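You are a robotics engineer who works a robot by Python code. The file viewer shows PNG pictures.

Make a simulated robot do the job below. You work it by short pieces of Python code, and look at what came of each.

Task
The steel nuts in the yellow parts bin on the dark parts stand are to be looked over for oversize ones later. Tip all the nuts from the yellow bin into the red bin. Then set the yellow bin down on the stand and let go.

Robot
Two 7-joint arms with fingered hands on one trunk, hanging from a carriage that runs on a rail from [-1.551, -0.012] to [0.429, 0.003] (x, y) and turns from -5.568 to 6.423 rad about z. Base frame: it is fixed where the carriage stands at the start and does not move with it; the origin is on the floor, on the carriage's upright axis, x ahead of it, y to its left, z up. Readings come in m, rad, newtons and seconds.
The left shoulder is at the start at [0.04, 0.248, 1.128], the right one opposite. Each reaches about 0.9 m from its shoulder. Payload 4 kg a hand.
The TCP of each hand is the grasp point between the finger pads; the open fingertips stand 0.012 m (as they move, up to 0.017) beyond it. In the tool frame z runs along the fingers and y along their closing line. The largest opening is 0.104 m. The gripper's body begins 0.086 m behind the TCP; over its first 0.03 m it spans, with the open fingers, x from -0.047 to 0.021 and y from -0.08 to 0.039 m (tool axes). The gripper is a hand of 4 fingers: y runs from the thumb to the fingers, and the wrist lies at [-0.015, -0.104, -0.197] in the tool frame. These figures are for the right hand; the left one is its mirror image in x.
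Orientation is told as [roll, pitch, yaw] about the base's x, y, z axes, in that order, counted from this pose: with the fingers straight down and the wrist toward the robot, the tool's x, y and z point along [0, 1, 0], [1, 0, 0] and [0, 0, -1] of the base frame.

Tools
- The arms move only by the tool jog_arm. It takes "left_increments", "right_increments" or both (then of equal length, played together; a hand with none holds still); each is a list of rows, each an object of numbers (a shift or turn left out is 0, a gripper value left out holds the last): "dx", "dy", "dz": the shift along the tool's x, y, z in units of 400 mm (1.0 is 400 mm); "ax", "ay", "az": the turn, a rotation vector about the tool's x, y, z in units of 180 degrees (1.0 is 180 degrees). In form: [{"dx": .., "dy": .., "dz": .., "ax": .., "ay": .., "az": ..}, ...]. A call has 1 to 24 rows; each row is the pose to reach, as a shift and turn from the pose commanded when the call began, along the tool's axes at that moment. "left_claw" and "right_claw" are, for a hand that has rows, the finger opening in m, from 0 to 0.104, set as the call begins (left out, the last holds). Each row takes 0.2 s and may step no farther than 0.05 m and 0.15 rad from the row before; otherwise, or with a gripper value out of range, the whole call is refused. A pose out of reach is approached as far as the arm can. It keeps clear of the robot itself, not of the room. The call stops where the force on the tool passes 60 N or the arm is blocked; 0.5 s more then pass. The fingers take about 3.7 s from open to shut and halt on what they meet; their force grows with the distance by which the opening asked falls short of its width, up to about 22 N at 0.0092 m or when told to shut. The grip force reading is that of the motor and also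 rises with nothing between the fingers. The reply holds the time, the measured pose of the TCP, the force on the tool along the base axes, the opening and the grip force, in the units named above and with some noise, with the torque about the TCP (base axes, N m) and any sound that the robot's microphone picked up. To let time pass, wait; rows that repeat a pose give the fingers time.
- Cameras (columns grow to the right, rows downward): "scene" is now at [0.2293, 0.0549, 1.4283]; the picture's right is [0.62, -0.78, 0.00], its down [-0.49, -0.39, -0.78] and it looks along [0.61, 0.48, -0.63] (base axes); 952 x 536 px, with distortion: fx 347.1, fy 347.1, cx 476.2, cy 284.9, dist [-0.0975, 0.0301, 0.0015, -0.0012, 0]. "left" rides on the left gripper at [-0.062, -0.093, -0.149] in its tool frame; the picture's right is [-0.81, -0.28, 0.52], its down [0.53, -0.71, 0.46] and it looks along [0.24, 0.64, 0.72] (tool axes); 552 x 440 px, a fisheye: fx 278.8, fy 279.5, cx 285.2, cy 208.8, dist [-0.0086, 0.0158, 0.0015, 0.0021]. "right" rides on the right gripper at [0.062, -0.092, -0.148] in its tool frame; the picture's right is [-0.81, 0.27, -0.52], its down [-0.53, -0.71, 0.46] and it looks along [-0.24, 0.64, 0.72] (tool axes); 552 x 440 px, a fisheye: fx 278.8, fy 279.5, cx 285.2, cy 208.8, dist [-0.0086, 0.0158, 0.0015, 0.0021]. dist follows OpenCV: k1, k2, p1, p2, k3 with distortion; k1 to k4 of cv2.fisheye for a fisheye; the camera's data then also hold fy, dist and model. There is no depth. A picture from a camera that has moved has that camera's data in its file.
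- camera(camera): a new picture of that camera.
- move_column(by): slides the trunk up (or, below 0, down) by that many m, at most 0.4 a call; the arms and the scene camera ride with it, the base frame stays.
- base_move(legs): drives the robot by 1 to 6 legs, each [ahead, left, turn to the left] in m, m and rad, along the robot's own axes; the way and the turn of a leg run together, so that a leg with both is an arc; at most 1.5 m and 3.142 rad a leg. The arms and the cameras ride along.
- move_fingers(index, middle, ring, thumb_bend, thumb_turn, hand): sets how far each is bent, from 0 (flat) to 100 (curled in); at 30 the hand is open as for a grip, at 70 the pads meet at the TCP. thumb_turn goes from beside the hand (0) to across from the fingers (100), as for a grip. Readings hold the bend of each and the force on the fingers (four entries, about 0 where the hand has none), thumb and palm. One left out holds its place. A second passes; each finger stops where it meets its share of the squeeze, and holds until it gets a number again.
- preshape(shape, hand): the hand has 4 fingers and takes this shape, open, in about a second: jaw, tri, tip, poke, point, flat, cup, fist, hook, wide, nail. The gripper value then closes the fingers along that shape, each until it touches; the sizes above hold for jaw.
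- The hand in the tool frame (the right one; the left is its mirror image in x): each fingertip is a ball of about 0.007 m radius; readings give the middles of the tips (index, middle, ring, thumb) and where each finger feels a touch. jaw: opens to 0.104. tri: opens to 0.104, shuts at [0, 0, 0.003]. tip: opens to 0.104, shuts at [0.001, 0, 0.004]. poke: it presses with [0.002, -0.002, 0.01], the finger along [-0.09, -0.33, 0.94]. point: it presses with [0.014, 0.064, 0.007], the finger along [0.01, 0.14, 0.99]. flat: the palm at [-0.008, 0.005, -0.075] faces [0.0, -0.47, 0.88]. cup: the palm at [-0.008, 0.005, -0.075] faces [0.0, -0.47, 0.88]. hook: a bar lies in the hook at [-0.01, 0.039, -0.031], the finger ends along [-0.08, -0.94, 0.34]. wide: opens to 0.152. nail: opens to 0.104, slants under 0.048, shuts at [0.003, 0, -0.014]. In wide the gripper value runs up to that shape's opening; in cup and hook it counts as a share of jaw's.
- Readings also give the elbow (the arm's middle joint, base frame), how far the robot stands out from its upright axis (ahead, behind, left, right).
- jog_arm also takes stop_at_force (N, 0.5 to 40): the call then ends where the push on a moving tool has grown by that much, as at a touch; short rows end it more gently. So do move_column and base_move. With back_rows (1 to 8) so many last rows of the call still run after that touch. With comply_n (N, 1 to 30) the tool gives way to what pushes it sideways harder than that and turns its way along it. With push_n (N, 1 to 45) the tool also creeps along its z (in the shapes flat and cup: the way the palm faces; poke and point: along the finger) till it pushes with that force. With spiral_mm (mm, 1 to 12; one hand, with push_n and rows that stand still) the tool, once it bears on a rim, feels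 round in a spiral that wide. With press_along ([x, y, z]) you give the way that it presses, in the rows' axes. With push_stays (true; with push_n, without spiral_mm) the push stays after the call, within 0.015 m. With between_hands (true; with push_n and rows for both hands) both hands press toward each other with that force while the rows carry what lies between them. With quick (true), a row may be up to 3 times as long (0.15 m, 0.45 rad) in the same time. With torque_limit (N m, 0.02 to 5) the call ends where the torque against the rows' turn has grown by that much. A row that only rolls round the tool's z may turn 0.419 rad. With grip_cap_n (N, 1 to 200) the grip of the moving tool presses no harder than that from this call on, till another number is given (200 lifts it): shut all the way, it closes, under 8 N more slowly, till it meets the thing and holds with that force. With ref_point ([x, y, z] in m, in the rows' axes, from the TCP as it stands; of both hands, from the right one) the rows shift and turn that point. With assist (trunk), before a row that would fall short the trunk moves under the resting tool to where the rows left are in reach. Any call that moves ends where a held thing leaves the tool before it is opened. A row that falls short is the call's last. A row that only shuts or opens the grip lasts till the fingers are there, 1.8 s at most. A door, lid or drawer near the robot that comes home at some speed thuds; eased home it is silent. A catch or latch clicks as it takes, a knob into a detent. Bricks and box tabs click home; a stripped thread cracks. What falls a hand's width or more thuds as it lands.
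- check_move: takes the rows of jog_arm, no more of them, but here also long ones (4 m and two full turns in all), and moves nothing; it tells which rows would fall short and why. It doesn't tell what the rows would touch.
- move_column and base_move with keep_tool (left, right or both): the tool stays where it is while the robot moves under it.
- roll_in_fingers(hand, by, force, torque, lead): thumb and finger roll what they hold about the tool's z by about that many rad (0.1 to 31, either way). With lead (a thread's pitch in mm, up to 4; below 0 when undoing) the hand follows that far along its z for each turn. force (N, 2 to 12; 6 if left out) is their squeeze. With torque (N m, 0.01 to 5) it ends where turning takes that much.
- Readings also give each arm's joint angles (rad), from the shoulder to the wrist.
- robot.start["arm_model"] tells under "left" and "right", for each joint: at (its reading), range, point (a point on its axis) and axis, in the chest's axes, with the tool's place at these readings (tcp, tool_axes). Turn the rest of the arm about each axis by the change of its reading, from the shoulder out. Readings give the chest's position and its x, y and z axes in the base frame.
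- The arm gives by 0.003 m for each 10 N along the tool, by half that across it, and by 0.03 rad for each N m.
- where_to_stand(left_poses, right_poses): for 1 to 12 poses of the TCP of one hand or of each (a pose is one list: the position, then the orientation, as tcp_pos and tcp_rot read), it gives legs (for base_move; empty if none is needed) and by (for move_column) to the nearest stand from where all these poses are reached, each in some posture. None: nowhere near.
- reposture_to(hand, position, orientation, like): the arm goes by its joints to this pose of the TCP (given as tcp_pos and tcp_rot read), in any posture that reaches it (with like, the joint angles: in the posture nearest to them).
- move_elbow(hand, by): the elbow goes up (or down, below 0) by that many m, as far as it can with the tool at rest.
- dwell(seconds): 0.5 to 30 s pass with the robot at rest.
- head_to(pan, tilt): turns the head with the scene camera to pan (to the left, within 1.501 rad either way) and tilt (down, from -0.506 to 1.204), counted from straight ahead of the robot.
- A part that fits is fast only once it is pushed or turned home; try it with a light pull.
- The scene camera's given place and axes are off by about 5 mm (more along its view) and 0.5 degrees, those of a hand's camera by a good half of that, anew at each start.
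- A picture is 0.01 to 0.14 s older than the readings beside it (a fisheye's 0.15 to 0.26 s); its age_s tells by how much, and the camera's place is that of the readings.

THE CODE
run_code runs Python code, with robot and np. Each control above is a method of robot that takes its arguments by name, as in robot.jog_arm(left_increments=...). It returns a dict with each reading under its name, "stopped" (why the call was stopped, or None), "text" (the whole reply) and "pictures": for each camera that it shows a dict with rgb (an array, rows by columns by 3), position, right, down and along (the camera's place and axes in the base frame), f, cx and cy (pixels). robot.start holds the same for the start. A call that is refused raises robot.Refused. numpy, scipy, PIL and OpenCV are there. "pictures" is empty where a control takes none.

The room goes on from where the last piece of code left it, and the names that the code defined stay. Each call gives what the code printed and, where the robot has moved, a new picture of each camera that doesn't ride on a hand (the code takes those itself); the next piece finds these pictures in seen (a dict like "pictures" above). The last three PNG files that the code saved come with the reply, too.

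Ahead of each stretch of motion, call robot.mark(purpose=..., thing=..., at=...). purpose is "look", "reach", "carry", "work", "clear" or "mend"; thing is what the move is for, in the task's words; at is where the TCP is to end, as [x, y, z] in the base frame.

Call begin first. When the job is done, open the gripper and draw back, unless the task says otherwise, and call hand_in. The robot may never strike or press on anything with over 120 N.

Request:
begin()

```text
The code runs in /workdir/runs/start0.
time_s: 0.0
left_tcp_pos: [0.3831, 0.5052, 1.1961]
left_tcp_rot: [0.001, -0.001, 0.001]
left_ft_force: [0.8, 0.3, -0.1]
left_torque: [-0.02, -0.03, -0.01]
left_opening: 0.1034
left_grip_force: 0.1
left_shape: jaw
left_bend: [30.0, 30.0, 30.0, 30.0, 97.0]
left_finger forces: [0.0, 0.0, 0.0, 0.0, 0.1, 0.0]
left_fingertips: [[-0.0063, 0.0583, 0.0042], [0.011, 0.0587, 0.0049], [0.0283, 0.0605, 0.0005], [-0.0003, -0.0594, 0.0021]]
left_joint angles: [0.244, 1.45, 0.66, 1.88, 1.541, -1.848, 0.243]
left_elbow: [0.0668, 0.5726, 1.1146]
right_tcp_pos: [0.5296, 0.0244, 1.337]
right_tcp_rot: [0.0, 0.0, -0.001]
right_ft_force: [-0.6, 0.3, 0.6]
right_torque: [-0.01, -0.02, -0.03]
right_opening: 0.104
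right_grip_force: 0.0
right_shape: jaw
right_bend: [30.0, 30.0, 30.0, 30.0, 97.0]
right_finger forces: [0.1, 0.1, 0.0, 0.1, 0.0, 0.1]
right_fingertips: [[0.006, 0.0578, 0.003], [-0.0104, 0.0595, 0.0041], [-0.0272, 0.0585, 0.0002], [0.0002, -0.0588, 0.0013]]
right_joint angles: [2.251, 0.098, -1.339, 1.047, -1.66, 1.792, -2.199]
right_elbow: [0.2885, -0.2477, 1.3389]
trunk travel left (down, up): [-0.25, 0.513]
robot x, y, heading: [0.0014, -0.0032, 0.002]
stands out: [0.606, 0.094, 0.636, 0.328]
chest position: [-0.0002, -0.0, 1.1272]
chest axes: [[1.0, 0.0, 0.0], [0.0, 1.0, 0.0], [0.0, 0.0, 1.0]]
head pan, tilt: [0.67, 0.682]
at 0 s; pictures: scene
```

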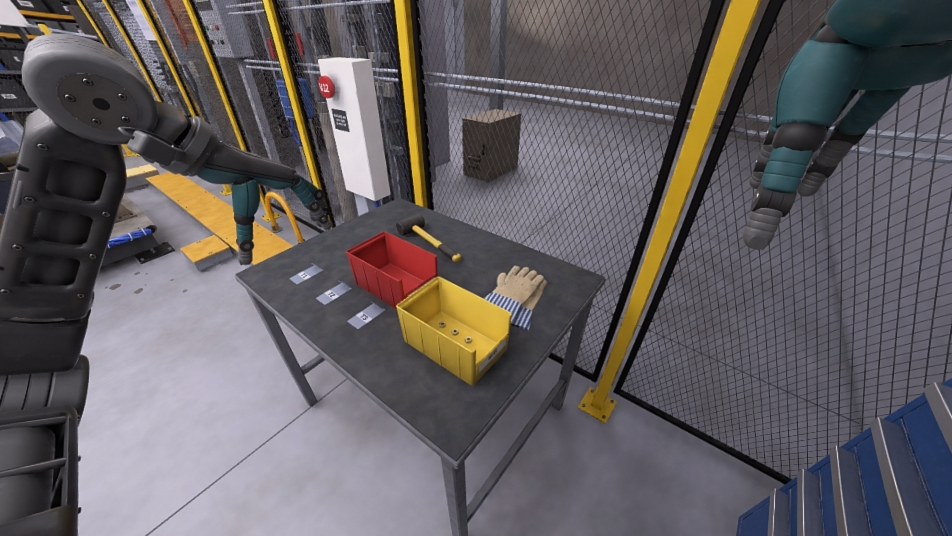

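```python
from PIL import Image
import cv2, json
print(robot.start.keys())
print(robot.start['pictures'].keys())
p=robot.start['pictures']['scene']
print({k:v for k,v in p.items() if k!='rgb'})
print(json.dumps(robot.start['arm_model'],default=lambda o:np.array(o).tolist()))
P={}
for c in ['scene','left','right']:
    r=robot.camera(camera=c)
    P[c]=r['pictures'][c]
    print({k:v for k,v in P[c].items() if k!='rgb'})
im=Image.fromarray(P['scene']['rgb']).crop((320,190,580,400)).resize((1300,1050),Image.LANCZOS); im.save('a.png')
Image.fromarray(P['left']['rgb']).resize((1104,880),Image.LANCZOS).save('b.png')
Image.fromarray(P['right']['rgb']).resize((1104,880),Image.LANCZOS).save('c.png')
```

```text
dict_keys(['stopped', 'text', 'time_s', 'left_tcp_pos', 'left_tcp_rot', 'left_ft_force', 'left_torque', 'left_opening', 'left_grip_force', 'left_shape', 'left_bend', 'left_finger forces', 'left_fingertips', 'left_joint angles', 'left_elbow', 'right_tcp_pos', 'right_tcp_rot', 'right_ft_force', 'right_torque', 'right_opening', 'right_grip_force', 'right_shape', 'right_bend', 'right_finger forces', 'right_fingertips', 'right_joint angles', 'right_elbow', 'trunk travel left (down, up)', 'robot x, y, heading', 'stands out', 'chest position', 'chest axes', 'head pan, tilt', 'pictures', 'arm_model'])
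dict_keys(['scene', 'right', 'left'])
{'position': array([0.2293, 0.0549, 1.4283]), 'right': array([ 0.6211, -0.7838,  0.    ]), 'down': array([-0.4938, -0.3913, -0.7766]), 'along': array([ 0.6087,  0.4823, -0.63  ]), 'f': 347.1, 'cx': 476.2, 'cy': 284.9, 'fy': 347.1, 'dist': array([-0.0975,  0.0301,  0.0015, -0.0012,  0.    ]), 'model': 'radial', 'age_s': 0.037}
{"left": {"at": [0.24487, 1.45037, 0.66026, 1.87902, 1.5413, -1.8483, 0.24208], "range": [[-1.15192, 2.96706], [-0.40143, 2.56563], [-2.56563, 2.56563], [0.03491, 2.51327], [-2.86234, 2.86234], [-2.00713, 2.00713], [-3.00197, 3.00197]], "point": [[0.04, 0.1765, 0.0], [0.04, 0.2483, 0.0], [0.0428, 0.3449, -0.0113], [0.0685, 0.5727, -0.0137], [0.1404, 0.5765, 0.078], [0.2792, 0.5213, 0.2646], [0.3123, 0.5212, 0.2206]], "axis": [[0.0, -1.0, 0.0], [0.9702, 0.0, 0.2425], [-0.0291, -0.9928, 0.1165], [0.7851, -0.0949, -0.612], [-0.5807, 0.231, -0.7807], [-0.1922, -0.9707, -0.1442], [-0.6018, 0.0005, 0.7987]], "slides": [false, false, false, false, false, false, false], "tcp": [0.3836, 0.5062, 0.0673], "tool_axes": [[0.0007, 1.0, 0.0], [1.0, -0.0007, 0.0], [0.0, 0.0, -1.0]]}, "right": {"at": [2.25165, 0.09844, -1.33919, 1.04685, -1.65928, 1.79176, -2.19877], "range": [[-1.15192, 2.96706], [-0.40143, 2.56563], [-2.56563, 2.56563], [0.03491, 2.51327], [-2.86234, 2.86234], [-2.00713, 2.00713], [-3.00197, 3.00197]], "point": [[0.04, -0.1765, 0.0], [0.04, -0.2483, 0.0], [0.1153, -0.2578, 0.061], [0.2887, -0.2504, 0.2106], [0.3471, -0.1791, 0.2821], [0.4251, 0.0096, 0.4064], [0.4582, 0.0096, 0.3625]], "axis": [[0.0, -1.0, 0.0], [0.6294, 0.0, -0.7771], [0.7733, -0.0983, 0.6264], [-0.6302, -0.2284, 0.7421], [0.3262, 0.7895, 0.5199], [-0.6462, 0.5877, -0.4869], [0.6017, -0.0002, -0.7987]], "slides": [false, false, false, false,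 false, false, false], "tcp": [0.5295, 0.0246, 0.2091], "tool_axes": [[0.0003, 1.0, 0.0], [1.0, -0.0003, -0.0002], [-0.0002, 0.0, -1.0]]}}
{'position': array([0.2293, 0.0549, 1.4283]), 'right': array([ 0.6211, -0.7838,  0.    ]), 'down': array([-0.4938, -0.3913, -0.7766]), 'along': array([ 0.6087,  0.4823, -0.63  ]), 'f': 347.1, 'cx': 476.2, 'cy': 284.9, 'fy': 347.1, 'dist': array([-0.0975,  0.0301,  0.0015, -0.0012,  0.    ]), 'model': 'radial', 'age_s': 0.037}
{'position': array([0.29  , 0.4445, 1.3423]), 'right': array([-0.2755, -0.8102, -0.5174]), 'down': array([-0.7122,  0.5335, -0.4563]), 'along': array([ 0.6456,  0.2428, -0.724 ]), 'f': 278.8, 'cx': 285.2, 'cy': 208.8, 'fy': 279.5, 'dist': array([-0.0086,  0.0158,  0.0015,  0.0021]), 'model': 'fisheye', 'age_s': 0.206}
{'position': array([0.4389, 0.0878, 1.4841]), 'right': array([ 0.2762, -0.8107,  0.5163]), 'down': array([-0.7143, -0.5326, -0.4541]), 'along': array([ 0.6431, -0.2434, -0.7261]), 'f': 278.8, 'cx': 285.2, 'cy': 208.8, 'fy': 279.5, 'dist': array([-0.0086,  0.0158,  0.0015,  0.0021]), 'model': 'fisheye', 'age_s': 0.236}
at 0 s; pictures: a.png, b.png, c.png
```

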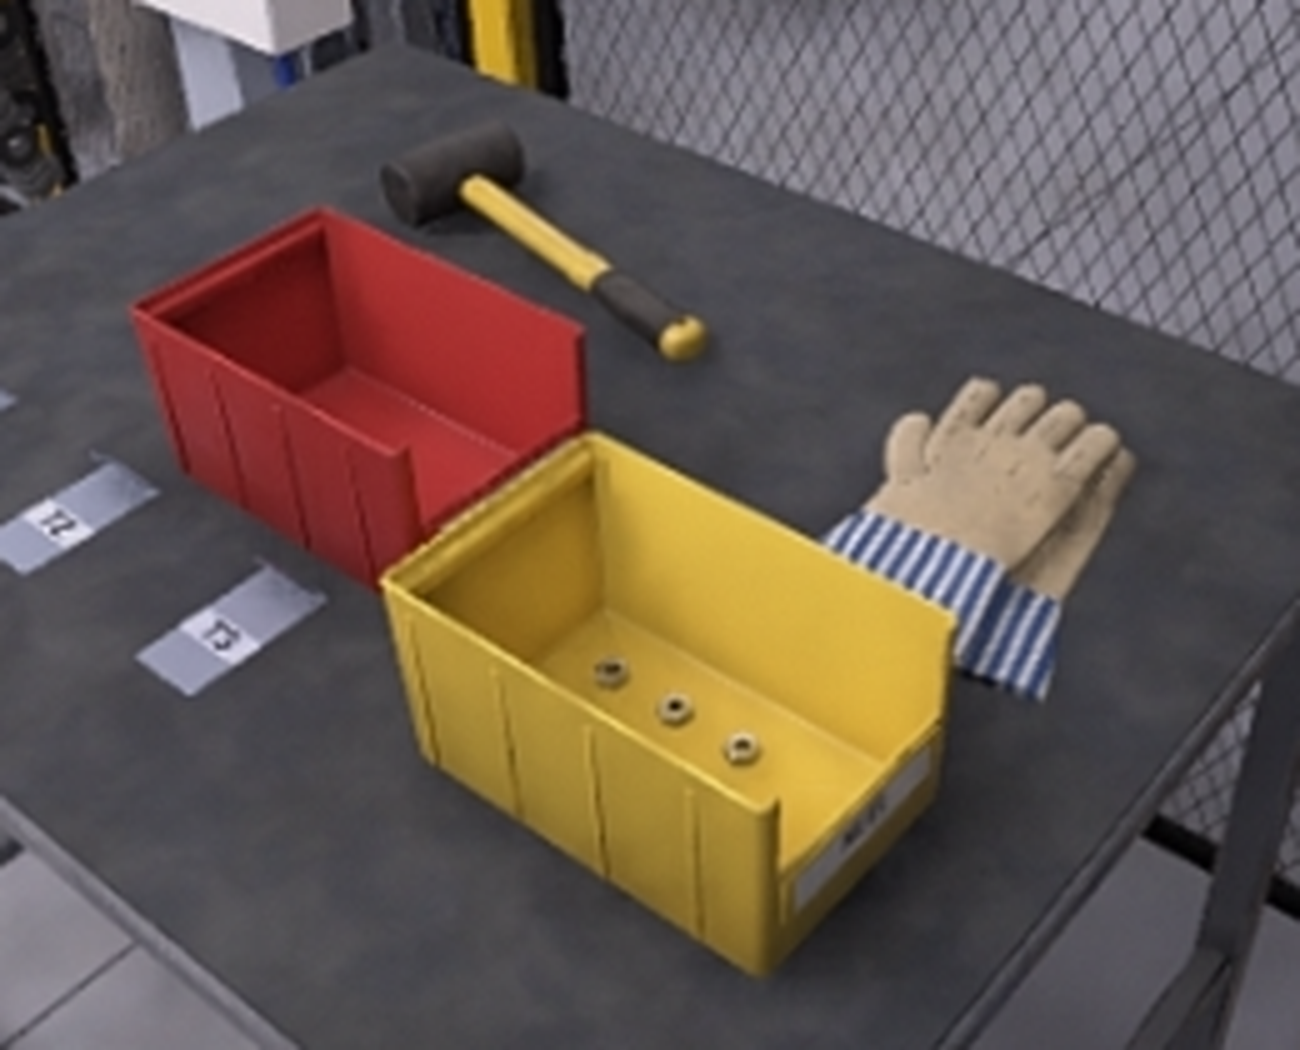

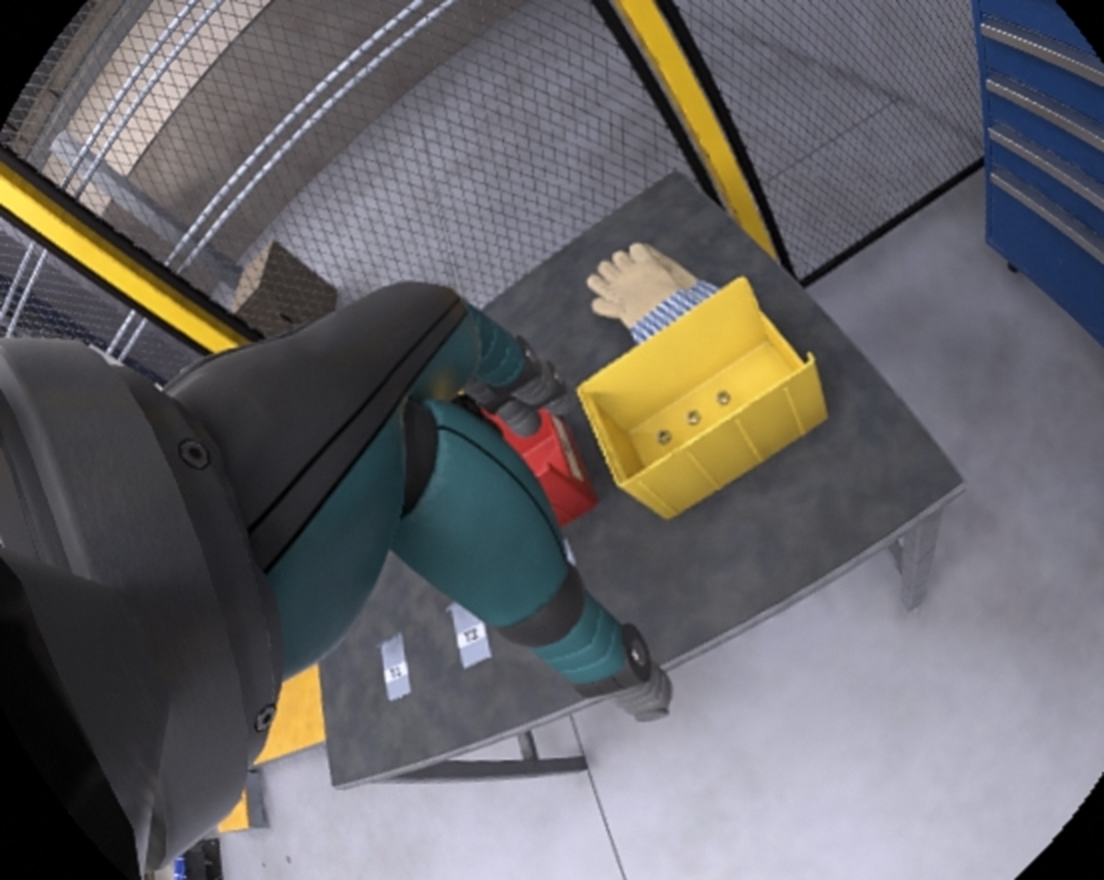

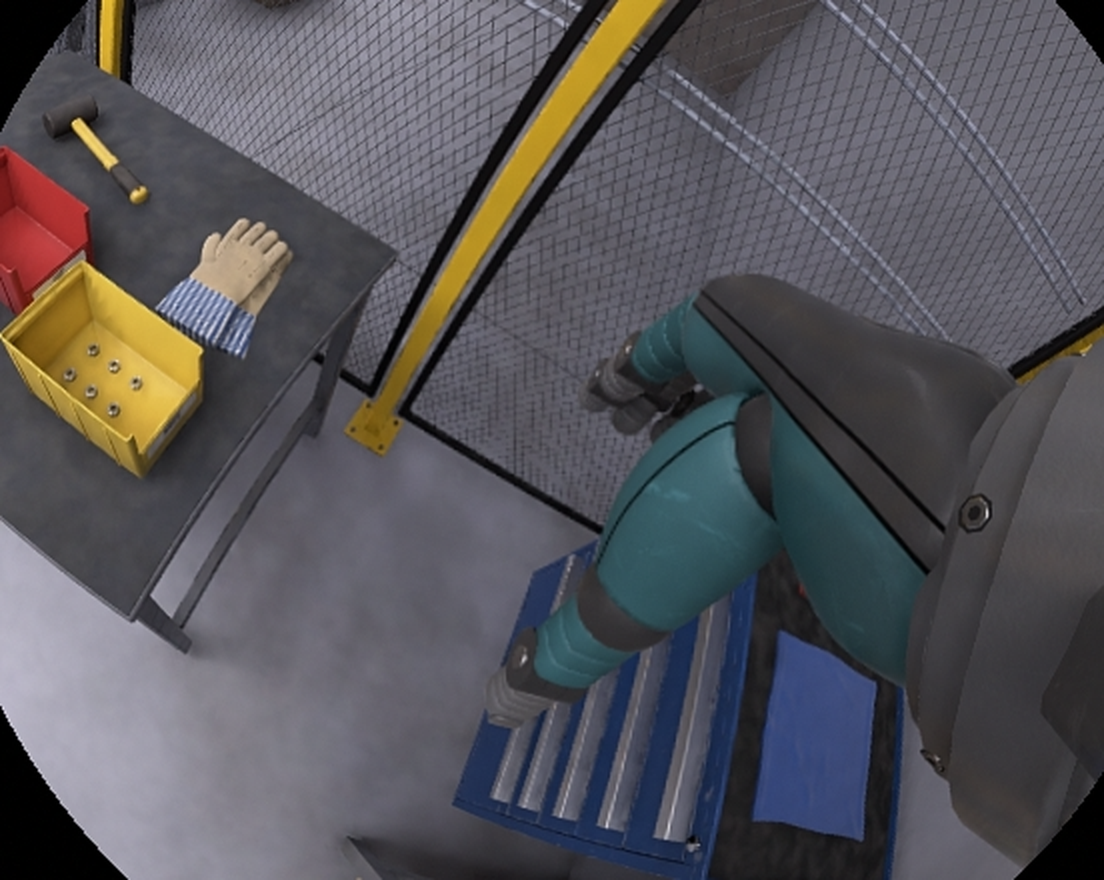

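```python
def ray(p,uv):
    K=np.array([[p['f'],0,p['cx']],[0,p['fy'],p['cy']],[0,0,1.]])
    pt=np.array(uv,float).reshape(1,1,2)
    if p['model']=='fisheye':
        n=cv2.fisheye.undistortPoints(pt,K,np.array(p['dist'],float).reshape(4,1))[0,0]
    else:
        n=cv2.undistortPointsIter(pt,K,np.array(p['dist'],float),None,None,(3,100,1e-9))[0,0]
    d=n[0]*np.array(p['right'])+n[1]*np.array(p['down'])+np.array(p['along'])
    return np.array(p['position']),d/np.linalg.norm(d)
def proj(p,X):
    X=np.atleast_2d(np.array(X,float))
    K=np.array([[p['f'],0,p['cx']],[0,p['fy'],p['cy']],[0,0,1.]])
    R=np.array([p['right'],p['down'],p['along']])
    Xc=(X-np.array(p['position']))@R.T
    if p['model']=='fisheye':
        uv,_=cv2.fisheye.projectPoints(Xc.reshape(-1,1,3),np.zeros(3),np.zeros(3),K,np.array(p['dist'],float).reshape(4,1))
    else:
        uv,_=cv2.projectPoints(Xc.reshape(-1,1,3),np.zeros(3),np.zeros(3),K,np.array(p['dist'],float))
    return uv.reshape(-1,2)
def tri(obs):
    A=np.zeros((3,3));b=np.zeros(3)
    for p,uv in obs:
        o,d=ray(p,uv);M=np.eye(3)-np.outer(d,d);A+=M;b+=M@o
    X=np.linalg.solve(A,b)
    return X,[np.round(proj(p,X)[0]-np.array(uv),1) for p,uv in obs]
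def onz(p,uv,z):
    o,d=ray(p,uv);return o+d*(z-o[2])/d[2]
from PIL import ImageDraw
def zoom(p,box,s,name,pts=None,lines=None,grid=10):
    x0,y0,x1,y1=box
    im=Image.fromarray(p['rgb']).crop(box).resize(((x1-x0)*s,(y1-y0)*s),Image.BICUBIC)
    d=ImageDraw.Draw(im)
    f=lambda u,v:((u-x0+0.5)*s,(v-y0+0.5)*s)
    if grid:
        for u in range((x0//grid+1)*grid,x1,grid):
            a=f(u,y0);d.line([a[0],0,a[0],8],fill=(0,255,0));d.text((a[0]-8,10),str(u),fill=(0,255,0))
        for v in range((y0//grid+1)*grid,y1,grid):
            a=f(x0,v);d.line([0,a[1],8,a[1]],fill=(0,255,0));d.text((10,a[1]-5),str(v),fill=(0,255,0))
    if pts is not None:
        for u,v in proj(p,pts):
            a=f(u,v);d.ellipse([a[0]-3,a[1]-3,a[0]+3,a[1]+3],outline=(0,255,255))
    if lines is not None:
        for A,B in lines:
            uv=proj(p,np.linspace(A,B,12))
            d.line([f(*q) for q in uv],fill=(0,255,255),width=1)
    im.save(name)
zoom(P['scene'],(335,220,525,395),6,'a.png')
zoom(P['left'],(230,125,430,275),6,'b.png')
zoom(P['right'],(0,60,150,250),6,'c.png')
```

```text
at 0 s; pictures: a.png, b.png, c.png
```

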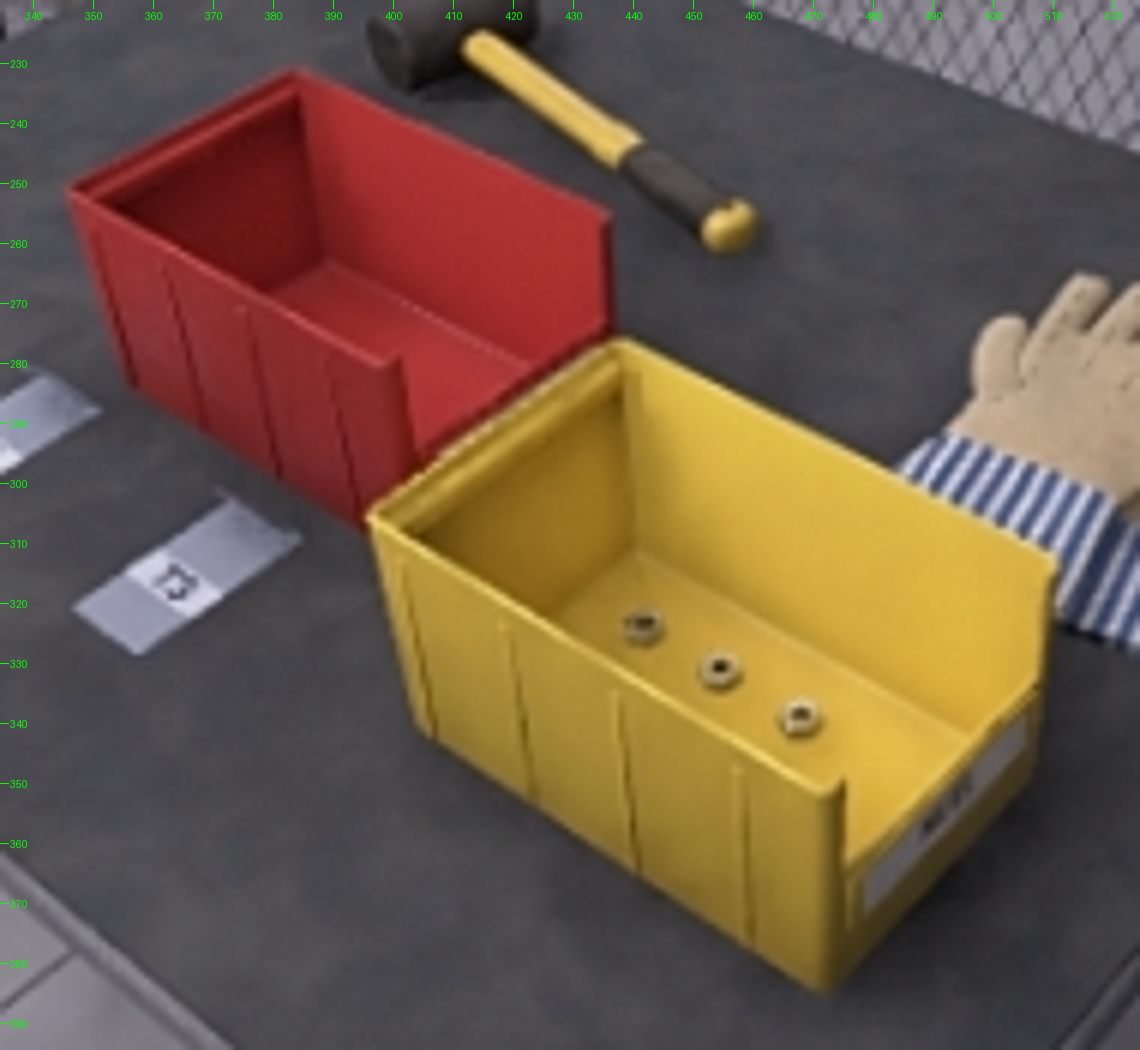

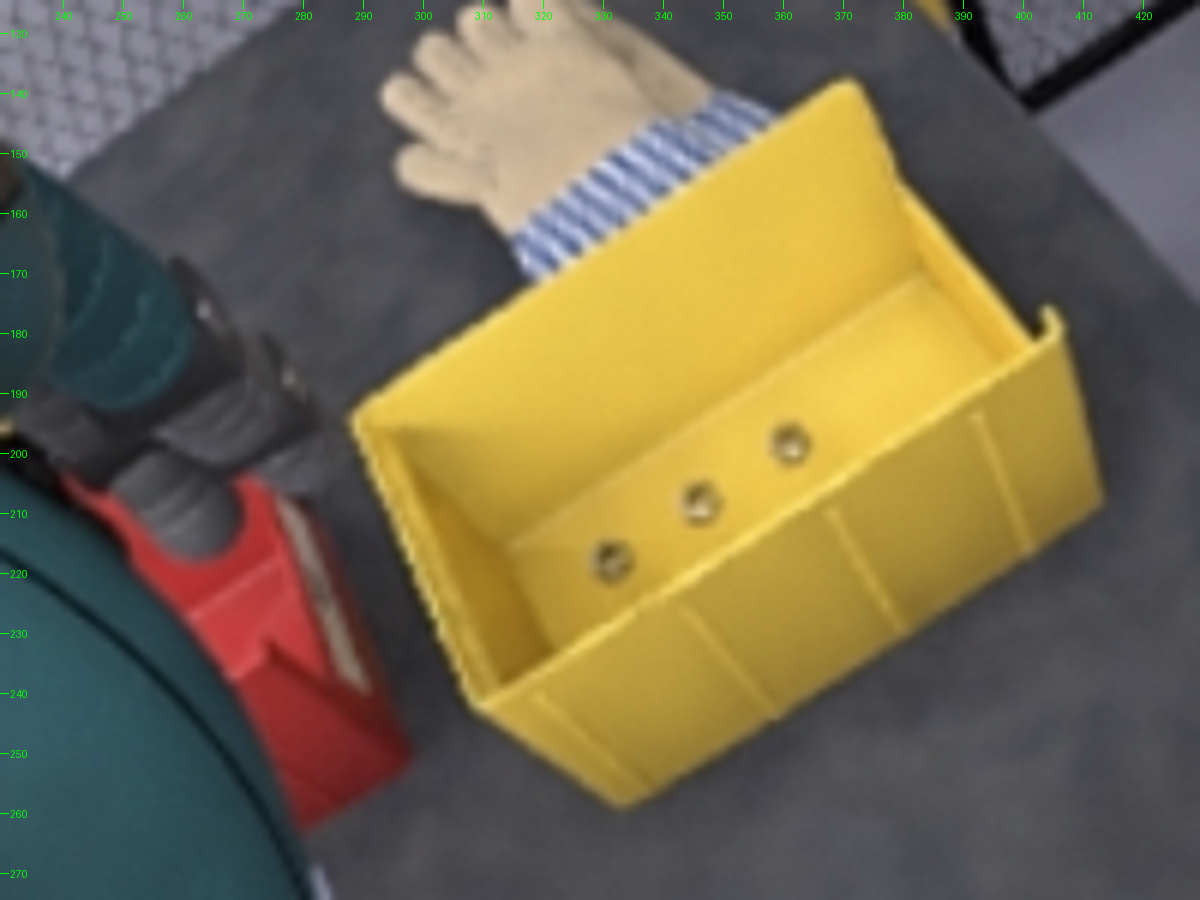

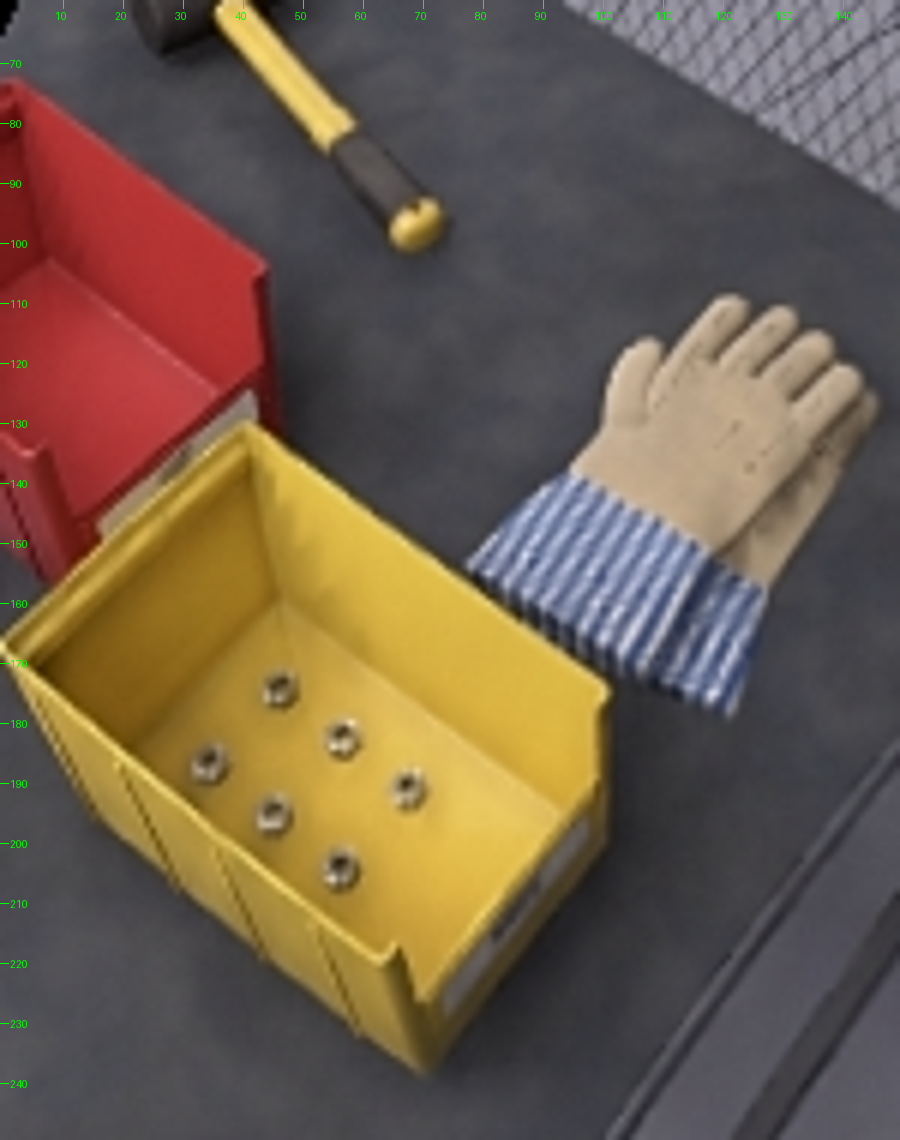

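```python
np.set_printoptions(precision=4,suppress=True,linewidth=150)
S=lambda x,y:(P['scene'],(335+x/6-.5,220+y/6-.5))
L=lambda x,y:(P['left'],(230+x/6-.5,125+y/6-.5))
Rr=lambda x,y:(P['right'],(0+x/6-.5,60+y/6-.5))
obs={
'Y top back near':[S(368,516),L(474,708),Rr(0,648)],
'Y top back far':[S(622,338),L(350,415),Rr(247,421)],
'Y top front far':[S(1057,562),L(850,78),Rr(611,688)],
'Y top front near':[S(826,798),L(1063,335),Rr(386,966)],
'Y bot front near':[S(824,994),L(1104,500),Rr(426,1077)],
'Y bot back near':[S(418,728),L(622,810)],
'Y inner floor back far':[S(638,552),L(510,545),Rr(283,602)],
'nut1':[S(643,626),L(611,561),Rr(280,688)],
'nut2':[S(720,669),L(700,502),Rr(342,738)],
'nut3':[S(800,716),L(790,443),Rr(408,789)],
'lip far':[S(1036,685),L(900,180),Rr(596,785)],
'R top front near':[S(392,368),L(268,648),Rr(27,455)],
'R top front far':[S(611,213),Rr(267,262)],
'R top back far':[S(297,68),Rr(14,78)],
'table near right':[(P['scene'],(457,462)),(P['left'],(963/2,484/2)),(P['right'],(131/2,616/2))],
'table far right':[(P['scene'],(606,277)),(P['left'],(676/2,171/2)),(P['right'],(397/2,251/2))],
'table near left':[(P['scene'],(235,274)),(P['left'],(333/2,785/2))],
}
X={}
for k,o in obs.items():
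    X[k],e=tri(o);print(k,X[k],e)
```

```text
Y top back near [0.5878 0.5796 0.8797] [array([ 0.6, -2.1]), array([0.3, 1.5]), array([0.5, 1.2])]
Y top back far [0.7354 0.5812 0.879 ] [array([ 0.5, -2.1]), array([0. , 1.2]), array([0.2, 1.5])]
Y top front far [0.7334 0.3488 0.8839] [array([ 1.7, -2.5]), array([-0.6,  1.2]), array([-0.6,  2.3])]
Y top front near [0.5898 0.3478 0.8783] [array([ 1.2, -1.8]), array([-0.4,  1. ]), array([-0.2,  1.6])]
Y bot front near [0.591  0.3506 0.7616] [array([ 1.2, -1.8]), array([-0.1,  1.2]), array([-0.1,  1.2])]
Y bot back near [0.5885 0.5739 0.7565] [array([ 0.9, -1.3]), array([0.8, 1.5])]
Y inner floor back far [0.7257 0.5705 0.7649] [array([ 1.1, -2.1]), array([-0.1,  1.3]), array([-0. ,  1.6])]
nut1 [0.6893 0.5338 0.7671] [array([ 1., -2.]), array([-0.4,  1. ]), array([-0. ,  1.8])]
nut2 [0.6892 0.4885 0.7686] [array([ 0.9, -1.8]), array([-0.3,  1. ]), array([-0. ,  1.6])]
nut3 [0.6895 0.4435 0.7689] [array([ 1. , -1.8]), array([-0.3,  1. ]), array([-0. ,  1.6])]
lip far [0.7225 0.3481 0.8271] [array([ 1.3, -2.9]), array([0.5, 1.9]), array([-0. ,  1.5])]
R top front near [0.6556 0.6434 0.8833] [array([-0.3, -2.7]), array([0. , 1.2]), array([1.1, 2.2])]
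R top front far [0.8284 0.6843 0.8476] [array([-0.7, -0.6]), array([0.6, 0.6])]
R top back far [0.8187 0.9136 0.8546] [array([-0.9, -0.9]), array([0.8, 0.9])]
table near right [0.4397 0.2662 0.7472] [array([ 1.1, -0.7]), array([-0.9,  0.1]), array([-0.4,  1.3])]
table far right [1.1904 0.2733 0.7493] [array([ 0.4, -2. ]), array([-0.4,  0.5]), array([0. , 1.9])]
table near left [0.4325 1.2641 0.7414] [array([ 1. , -0.5]), array([0.2, 1. ])]
at 0 s; pictures: none, as the robot has not moved
```

```python
from scipy.optimize import least_squares
from scipy.spatial.transform import Rotation as Rot
def adj(p,v):
    q=dict(p);R=np.array([p['right'],p['down'],p['along']]).T
    R2=R@Rot.from_rotvec(v[3:]).as_matrix()
    q['position']=np.array(p['position'])+R@v[:3];q['right'],q['down'],q['along']=R2.T
    return q
names={id(P[c]):c for c in P}
def binpt(pose,zt,loc):
    c,s=np.cos(pose[2]),np.sin(pose[2])
    return np.array([pose[0]+c*loc[0]-s*loc[1],pose[1]+s*loc[0]+c*loc[1],zt+loc[2]])
mo=[('Y',(-1,1,1),obs['Y top back near']),('Y',(1,1,1),obs['Y top back far']),('Y',(1,-1,1),obs['Y top front far']),('Y',(-1,-1,1),obs['Y top front near']),
('Y',(-1,-1,0),obs['Y bot front near']),('Y',(-1,1,0),obs['Y bot back near']),
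('R',(-1,-1,1),obs['R top front near']),('R',(1,-1,1),obs['R top front far']),('R',(1,1,1),obs['R top back far']),('R',(-1,1,1),[S(65,189)]),('R',(-1,1,0),[S(127,384)]),('R',(-1,-1,0),[L(414,765)])]
fo=['nut1','nut2','nut3','table near right','table far right','table near left','lip far','Y inner floor back far']
def res(v):
    cams={c:adj(P[c],v[6*i:6*i+6]) for i,c in enumerate(['scene','left','right'])}
    r=list(v[:3]/.005)+list(v[3:6]/.008)+list(v[6:9]/.003)+list(v[9:12]/.005)+list(v[12:15]/.003)+list(v[15:18]/.005)
    W,Ln,H,zt=v[18:22];ps={'Y':v[22:25],'R':v[25:28]}
    for b,l,o in mo:
        Xp=binpt(ps[b],zt,(l[0]*W/2,l[1]*Ln/2,l[2]*H))
        for p,uv in o: r+=list((proj(cams[names[id(p)]],Xp)[0]-uv)/.7)
    for i,k in enumerate(fo):
        Xp=v[28+3*i:31+3*i]
        for p,uv in obs[k]: r+=list((proj(cams[names[id(p)]],Xp)[0]-uv)/(.3 if 'nut' in k else 1))
        if 'table' in k: r.append((Xp[2]-zt)/.003)
    return np.array(r)
v0=np.r_[np.zeros(18),.147,.232,.122,.755,.66,.465,0,.73,.76,0,np.concatenate([X[k] for k in fo])]
s=least_squares(res,v0,x_scale=.01);v=s.x
sd=np.sqrt(np.diag(np.linalg.inv(s.jac.T@s.jac)))
print(s.cost,v[:18].reshape(3,6));print(v[18:28],sd[18:28]);
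for i,k in enumerate(fo):print(k,v[28+3*i:31+3*i])
CAL={c:v[6*i:6*i+6].copy() for i,c in enumerate(['scene','left','right'])}
sc=adj(P['scene'],CAL['scene']);rc=adj(P['right'],CAL['right'])
print('fence post',onz(sc,(597,405),0),'fence',onz(sc,(780,478),0.1))
print('cabinet',onz(rc,(455/2,802/2),0.05),onz(rc,(533/2,575/2),0.05))
print('glove',[onz(sc,q,v[21]+.01) for q in [(485,297),(529,329),(547,280),(500,273)]])
print('mallet',[onz(sc,q,v[21]+.02) for q in [(457,258),(410,222)]])
```

```text
29.122689634427 [[ 0.0029 -0.0038 -0.0046  0.0023 -0.0002  0.0005]
 [-0.      0.0003 -0.0001 -0.0024  0.0005 -0.0021]
 [-0.0018  0.0004  0.0013 -0.007  -0.     -0.0003]]
[0.1455 0.2285 0.1206 0.7614 0.6612 0.4629 0.0093 0.7278 0.7608 0.0162] [0.0019 0.0028 0.002  0.0082 0.0049 0.0039 0.0049 0.0059 0.007  0.0071]
nut1 [0.6876 0.5321 0.7699]
nut2 [0.6877 0.4869 0.7713]
nut3 [0.688  0.4421 0.7715]
table near right [0.4373 0.2649 0.7578]
table far right [1.1775 0.2706 0.7596]
table near left [0.4273 1.2376 0.7617]
lip far [0.7215 0.3471 0.8288]
Y inner floor back far [0.7239 0.5687 0.7675]
fence post [1.2727 0.1569 0.    ] fence [ 1.3302 -0.5497  0.1   ]
cabinet [ 0.4009 -0.4765  0.05  ] [ 1.0959 -0.4635  0.05  ]
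glove [array([0.8453, 0.5068, 0.7714]), array([0.8148, 0.3378, 0.7714]), array([1.029 , 0.4043, 0.7714]), array([0.9675, 0.5398, 0.7714])]
mallet [array([0.9355, 0.6921, 0.7814]), array([1.0097, 0.9985, 0.7814])]
at 0 s; pictures: none, as the robot has not moved
```

```python
W,Ln,H,zt=v[18:22];Yp=v[22:25].copy();Rp=v[25:28].copy()
def boxlines(f,W,Ln,H):
    c=lambda i,j,k:f((i*W/2,j*Ln/2,k*H))
    q=[(-1,-1),(1,-1),(1,1),(-1,1)];ls=[]
    for n in range(4):
        a,b=q[n],q[(n+1)%4]
        ls+=[(c(*a,0),c(*b,0)),(c(*a,1),c(*b,1)),(c(*a,0),c(*a,1))]
    return ls
ls=boxlines(lambda l:binpt(Yp,zt,l),W,Ln,H)+boxlines(lambda l:binpt(Rp,zt,l),W,Ln,H)
zoom(sc,(335,220,525,395),6,'a.png',lines=ls)
zoom(adj(P['left'],CAL['left']),(230,125,430,275),6,'b.png',lines=ls)
AM=robot.start['arm_model']
def rv(w): return Rot.from_rotvec(w).as_matrix()
def rodr(a,t):
    K=np.array([[0,-a[2],a[1]],[a[2],0,-a[0]],[-a[1],a[0],0]]);return np.eye(3)+np.sin(t)*K+(1-np.cos(t))*K@K
AMn={h:{k:np.array(AM[h][k],float) for k in ['at','range','point','axis','tcp','tool_axes']} for h in AM}
for h in AMn: AMn[h]['axis']/=np.linalg.norm(AMn[h]['axis'],axis=1)[:,None]
def fk(h,q):
    m=AMn[h];R=np.eye(3);t=np.zeros(3);pts=[];ax=[]
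    for i in range(7):
        pts.append(R@m['point'][i]+t);ax.append(R@m['axis'][i])
        Ri=rodr(m['axis'][i],q[i]-m['at'][i]);t=t+R@(m['point'][i]-Ri@m['point'][i]);R=R@Ri
    return R@m['tcp']+t,R@m['tool_axes'].T,np.array(pts),np.array(ax)
def ik(h,q,p,R,n=30,null=0.15):
    q=np.array(q,float);rg=AMn[h]['range'];mid=rg.mean(1);half=(rg[:,1]-rg[:,0])/2
    for it in range(n):
        pp,RR,pts,ax=fk(h,q)
        e=np.r_[p-pp,.3*Rot.from_matrix(R@RR.T).as_rotvec()]
        J=np.r_[np.cross(ax,pp-pts).T,.3*ax.T]
        Ji=J.T@np.linalg.inv(J@J.T+1e-4*np.eye(6))
        u=(q-mid)/half
        dq=Ji@e+((np.eye(7)-Ji@J)@(-null*u**5) if it<n-4 else 0)
        dq*=min(1,.2/np.abs(dq).max());q=np.clip(q+dq,rg[:,0]+.02,rg[:,1]-.02)
    return q,np.linalg.norm(e),np.min(np.minimum(q-rg[:,0],rg[:,1]-q))
R0=np.array([[0,1,0],[1,0,0],[0,0,-1.]]).T
def rpy2R(r): return Rot.from_euler('xyz',r).as_matrix()@R0
def R2rpy(R): return Rot.from_matrix(R@R0.T).as_euler('xyz')
Rz=lambda a:rv([0,0,a]);Rx=lambda a:rv([a,0,0]);Ry=lambda a:rv([0,a,0])
def hands(c,tilt,pre=0.,w=0.142):
    Rb=Rx(tilt+pre)
    return {'left':(c+[-w/2,0,0],Rb@R0),'right':(c+[w/2,0,0],Rb@Rz(np.pi)@R0)}
path=[(np.array([.661,.463,.95]),0),(np.array([.661,.463,.837]),0),(np.array([.661,.463,1.0]),0),(np.array([.69,.6,1.03]),.4),(np.array([.728,.72,1.06]),.9),(np.array([.728,.77,1.04]),1.4),(np.array([.728,.76,1.03]),1.75),(np.array([.728,.74,1.02]),2.1),(np.array([.728,.73,1.015]),2.3)]
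import time
t0=time.time()
for bx in [0.3,0.42]:
  for hd in [50,70,90]:
    for cz in [1.128,1.28]:
      out=[]
      for h in ['left','right']:
        q=np.array([0.8,0.8,0,1.5,0,0,0.]);mm=[];
        for i,(c,tl) in enumerate(path):
            p,R=hands(c,tl)[h];B=Rz(np.radians(hd))
            q,e,m=ik(h,q,B.T@(p-[bx,0,cz]),B.T@R,n=60 if i==0 else 20)
            mm.append(round(m,2) if e<.002 else -round(e,3))
        out.append(np.array(mm))
      print(bx,hd,cz,*out)
print(time.time()-t0)
```

```text
0.3 50 1.128 [0.65 0.69 0.67 0.76 0.94 0.95 0.93 0.88 0.83] [-0.008 -0.012 -0.01  -0.086 -0.154 -0.15  -0.13  -0.133 -0.141]
0.3 50 1.28 [ 0.73   0.91   0.68   0.89   0.9    0.83   0.76   0.62  -0.007] [-0.019 -0.046 -0.011 -0.08  -0.153 -0.17  -0.163 -0.175 -0.186]
0.3 70 1.128 [ 0.62  0.63  0.61  0.5   0.29  0.3   0.3   0.17 -0.02] [ 0.42   0.57   0.37   0.44  -0.041 -0.042 -0.036 -0.049 -0.065]
0.3 70 1.28 [ 0.59   0.54   0.6    0.5    0.28  -0.005 -0.03  -0.059 -0.08 ] [ 0.55   0.64   0.51   0.5   -0.043 -0.067 -0.074 -0.096 -0.115]
0.3 90 1.128 [ 0.15   0.14   0.13  -0.076 -0.288 -0.331 -0.25  -0.172 -0.183] [ 0.46   0.36   0.46   0.38   0.13  -0.045 -0.1   -0.208 -0.28 ]
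0.3 90 1.28 [ 0.12  -0.018  0.14  -0.154 -0.238 -0.317 -0.163 -0.163 -0.177] [ 0.23  -0.096  0.36   0.18  -0.083 -0.238 -0.321 -0.427 -0.482]
0.42 50 1.128 [0.34 0.38 0.36 0.61 0.8  0.8  0.81 0.91 1.02] [ 0.47   0.44   0.43  -0.028 -0.086 -0.086 -0.074 -0.082 -0.095]
0.42 50 1.28 [0.42 0.61 0.37 0.59 0.82 0.96 1.01 0.97 0.92] [ 0.41  -0.006  0.45  -0.026 -0.092 -0.115 -0.116 -0.131 -0.145]
0.42 70 1.128 [0.66 0.7  0.68 0.82 0.74 0.74 0.72 0.67 0.64] [ 0.54   0.69   0.52   0.68   0.49   0.47   0.55  -0.003 -0.023]
0.42 70 1.28 [ 0.74   0.88   0.69   0.85   0.71   0.62   0.53   0.44  -0.012] [ 0.64   0.77   0.63   0.81   0.45  -0.019 -0.03  -0.055 -0.076]
0.42 90 1.128 [ 0.52   0.53   0.5    0.34   0.12   0.12   0.07  -0.012 -0.045] [ 0.39   0.32   0.39   0.34   0.25   0.03  -0.015 -0.119 -0.193]
0.42 90 1.28 [ 0.5    0.45   0.51   0.35   0.11  -0.131 -0.187 -0.169 -0.162] [ 0.23  -0.08   0.27   0.22  -0.008 -0.151 -0.242 -0.353 -0.416]
1.1828057765960693
at 0 s; pictures: a.png, b.png
```

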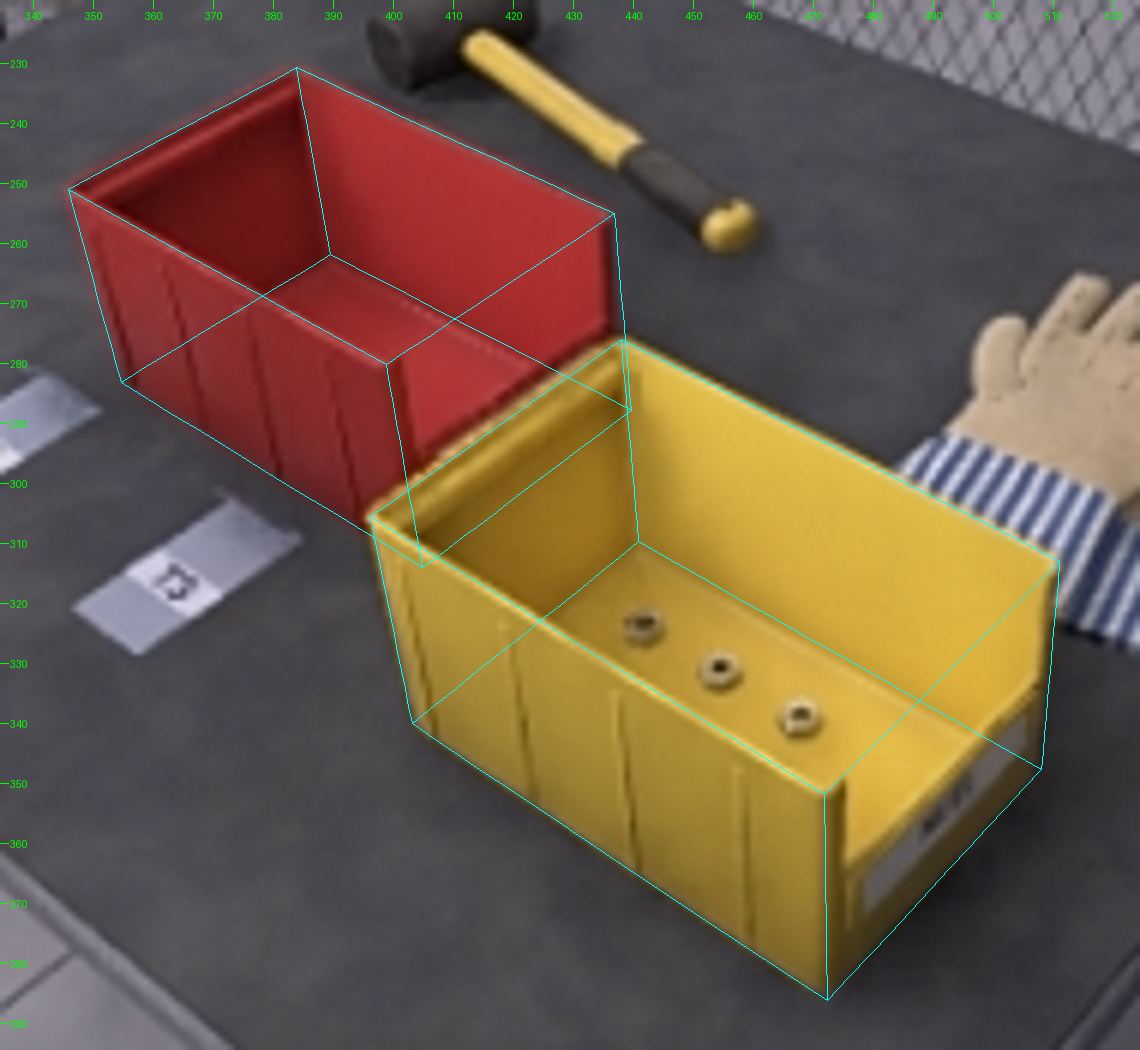

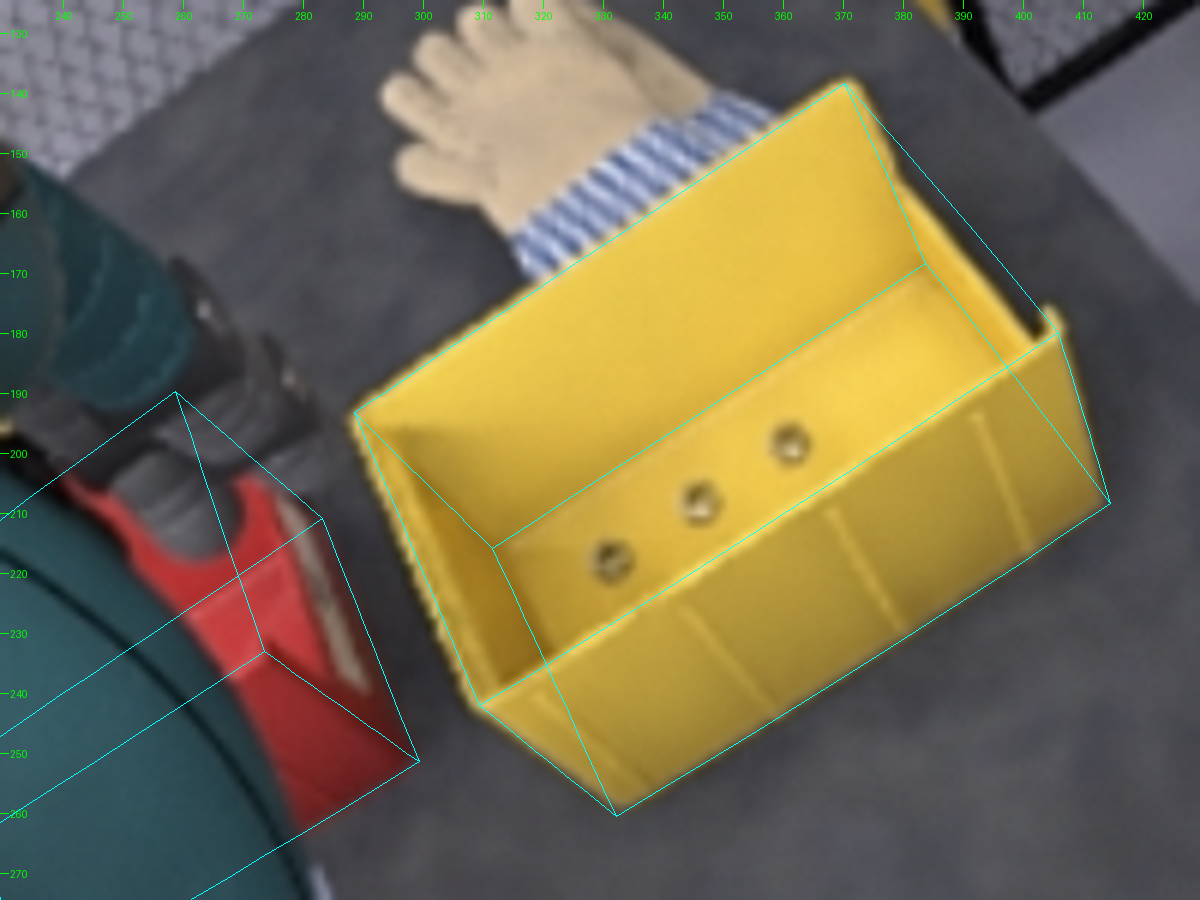

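```python
def pourc(tl,lipy=0.79,depth=0.045,gy=0.0,zmin=0.905):
    # grip centre for tilt tl so that the lip is at lipy and the lowest corner at zmin
    g=np.array([0,gy,H-depth]);Rb=Rx(tl)
    lip=Rb@(np.array([0,-Ln/2,0.068])-g)
    low=min((Rb@(np.array([0,j*Ln/2,k*H])-g))[2] for j in(-1,1) for k in (0,1))
    return np.array([Rp[0],lipy-lip[1],zmin-low])
path=[(np.array([.661,.463,.95]),0),(np.array([.661,.463,.837]),0),(np.array([.661,.463,1.0]),0),(np.array([.69,.6,1.03]),.4),(np.array([.728,.72,1.06]),.9)]+[(pourc(t),t) for t in (1.5,1.8,2.1,2.35)]
print(path[-4:])
for hd in [68,74,80,86]:
  for cz in [0.95,1.03,1.1]:
    for pre in [-.3,0]:
      out=[];qq=[]
      for h in ['left','right']:
        q=np.array([0.8,0.8,0,1.5,0,0,0.]);mm=[];
        for i,(c,tl) in enumerate(path):
            p,R=hands(c,tl,pre)[h];B=Rz(np.radians(hd))
            q,e,m=ik(h,q,B.T@(p-[.425,0.003,cz]),B.T@R,n=80 if i==0 else 40)
            mm.append(round(m,2) if e<.002 else -round(e,3))
            if i in(1,8):qq.append(np.round(q,2))
        out.append(np.array(mm))
      print(hd,cz,pre,*out)
      if hd==74 and cz==1.03: print(*qq)
```

```text
[(array([0.7278, 0.7906, 1.0243]), 1.5), (array([0.7278, 0.7567, 1.0265]), 1.8), (array([0.7278, 0.7258, 1.0264]), 2.1), (array([0.7278, 0.7043, 1.0179]), 2.35)]
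68 0.95 -0.3 [0.56 0.7  0.5  0.52 0.52 0.72 0.82 0.84 0.84] [ 0.04   0.19  -0.022 -0.047 -0.081 -0.045  0.45   0.23  -0.038]
68 0.95 0 [0.63 0.64 0.59 0.67 0.69 0.79 0.82 0.82 0.8 ] [ 0.27   0.41   0.19   0.28  -0.031 -0.02  -1.076 -1.    -0.941]
68 1.03 -0.3 [0.64 0.78 0.59 0.62 0.65 0.77 0.83 0.84 0.82] [ 0.15   0.27   0.08  -0.024 -0.056 -0.033 -1.081 -1.    -0.926]
68 1.03 0 [0.67 0.61 0.67 0.75 0.77 0.81 0.82 0.8  0.79] [ 0.38   0.5    0.3    0.43  -0.011 -0.012 -1.036 -0.959 -0.931]
68 1.1 -0.3 [0.7  0.82 0.66 0.7  0.71 0.78 0.82 0.81 0.78] [ 0.23   0.33   0.17  -0.01  -0.043 -0.028 -1.159 -1.102 -1.057]
68 1.1 0 [0.61 0.62 0.65 0.82 0.81 0.79 0.79 0.77 0.76] [ 0.57   0.71   0.54   0.67   0.32  -0.011  0.55   0.56  -0.004]
74 0.95 -0.3 [ 0.55   0.69   0.49   0.52  -0.004 -1.221 -1.104 -0.954 -0.821] [ 0.08   0.23  -0.004 -0.027 -0.057 -0.02   0.61   0.34  -0.01 ]
74 0.95 0 [0.64 0.74 0.59 0.66 0.51 0.61 0.66 0.65 0.65] [ 0.29   0.44   0.22   0.34  -0.009 -1.054 -0.937 -0.864 -0.893]
74 1.03 -0.3 [0.63 0.76 0.58 0.63 0.44 0.58 0.67 0.68 0.67] [ 0.19   0.32   0.12   0.13  -0.033 -0.005  0.52   0.18  -0.061]
[ 1.24  0.47 -1.17  1.61  1.69 -1.24 -0.17] [ 1.1   0.27 -1.18  1.43 -0.91 -0.62 -0.05] [ 1.4   0.63 -1.32  1.24  2.1  -1.69 -1.08] [ 0.83 -0.01  0.22  1.15  1.63 -1.1  -2.98]
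74 1.03 0 [0.72 0.71 0.68 0.74 0.6  0.63 0.65 0.64 0.64] [ 0.38   0.52   0.32   0.46   0.56   0.33   0.07  -0.099 -0.195]
[ 1.32  0.53 -1.27  1.81  1.44 -1.14 -0.07] [ 1.11  0.24 -1.27  1.25 -1.51 -0.68  0.37] [ 1.31  0.8  -1.19  1.53  1.97 -1.48 -1.14] [ 0.93 -0.15  0.51  0.94  1.65 -1.33 -2.98]
74 1.1 -0.3 [0.69 0.82 0.65 0.69 0.52 0.6  0.66 0.66 0.64] [ 0.27   0.38   0.21   0.27  -0.02   0.19   0.38   0.02  -0.109]
74 1.1 0 [0.72 0.73 0.74 0.78 0.64 0.62 0.62 0.61 0.6 ] [ 0.07   0.03   0.08  -0.033 -0.115 -0.225 -0.199 -0.23  -0.291]
80 0.95 -0.3 [ 0.54   0.67   0.48   0.31  -0.026 -1.273 -1.233 -1.188 -1.128] [ 0.11   0.26   0.04  -0.005 -0.036  0.41   0.73   0.43   0.07 ]
80 0.95 0 [0.65 0.77 0.59 0.5  0.31 0.42 0.49 0.5  0.5 ] [ 0.3    0.46   0.23   0.37   0.55   0.58   0.33  -0.025 -0.126]
80 1.03 -0.3 [0.62 0.72 0.57 0.45 0.11 0.38 0.5  0.53 0.52] [ 0.21   0.35   0.15   0.21  -0.011  0.64   0.62   0.26  -0.039]
80 1.03 0 [0.72 0.79 0.68 0.58 0.42 0.45 0.48 0.48 0.48] [ 0.2    0.19   0.19   0.07  -0.02  -0.069 -0.018 -0.052 -0.128]
80 1.1 -0.3 [0.68 0.71 0.64 0.51 0.3  0.41 0.5  0.5  0.49] [ 0.07  -0.008  0.07  -0.046 -0.128 -0.126 -0.028 -0.037 -0.097]
80 1.1 0 [0.76 0.78 0.74 0.62 0.46 0.44 0.46 0.46 0.43] [ 0.2    0.15   0.21   0.1    0.02  -0.122 -0.101 -0.147 -0.22 ]
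86 0.95 -0.3 [ 0.48   0.55   0.44  -0.022 -0.07  -0.02  -1.283 -0.999 -0.882] [ 0.13   0.29   0.06   0.1   -0.017  0.74   0.81   0.5    0.13 ]
86 0.95 0 [ 0.56   0.63   0.53   0.33  -0.035  0.21   0.32   0.34   0.34 ] [0.3  0.34 0.26 0.15 0.08 0.13 0.22 0.19 0.08]
86 1.03 -0.3 [ 0.53   0.57   0.5    0.24  -0.077  0.13   0.34   0.38   0.38 ] [ 0.22  0.38  0.17  0.25  0.49  0.87  0.7   0.33 -0.02]
86 1.03 0 [0.61 0.65 0.58 0.42 0.21 0.24 0.31 0.33 0.31] [ 0.33   0.33   0.31   0.22   0.16   0.07   0.11   0.04  -0.058]
86 1.1 -0.3 [ 0.55   0.56   0.54   0.32  -0.008 -1.396 -1.195 -1.118 -1.042] [ 0.2    0.12   0.2    0.08  -0.005 -0.009  0.09   0.07  -0.037]
86 1.1 0 [0.63 0.64 0.61 0.46 0.28 0.23 0.28 0.3  0.24] [ 0.33   0.29   0.33   0.24   0.18  -0.021 -0.021 -0.076 -0.155]
at 0 s; pictures: none, as the robot has not moved
```

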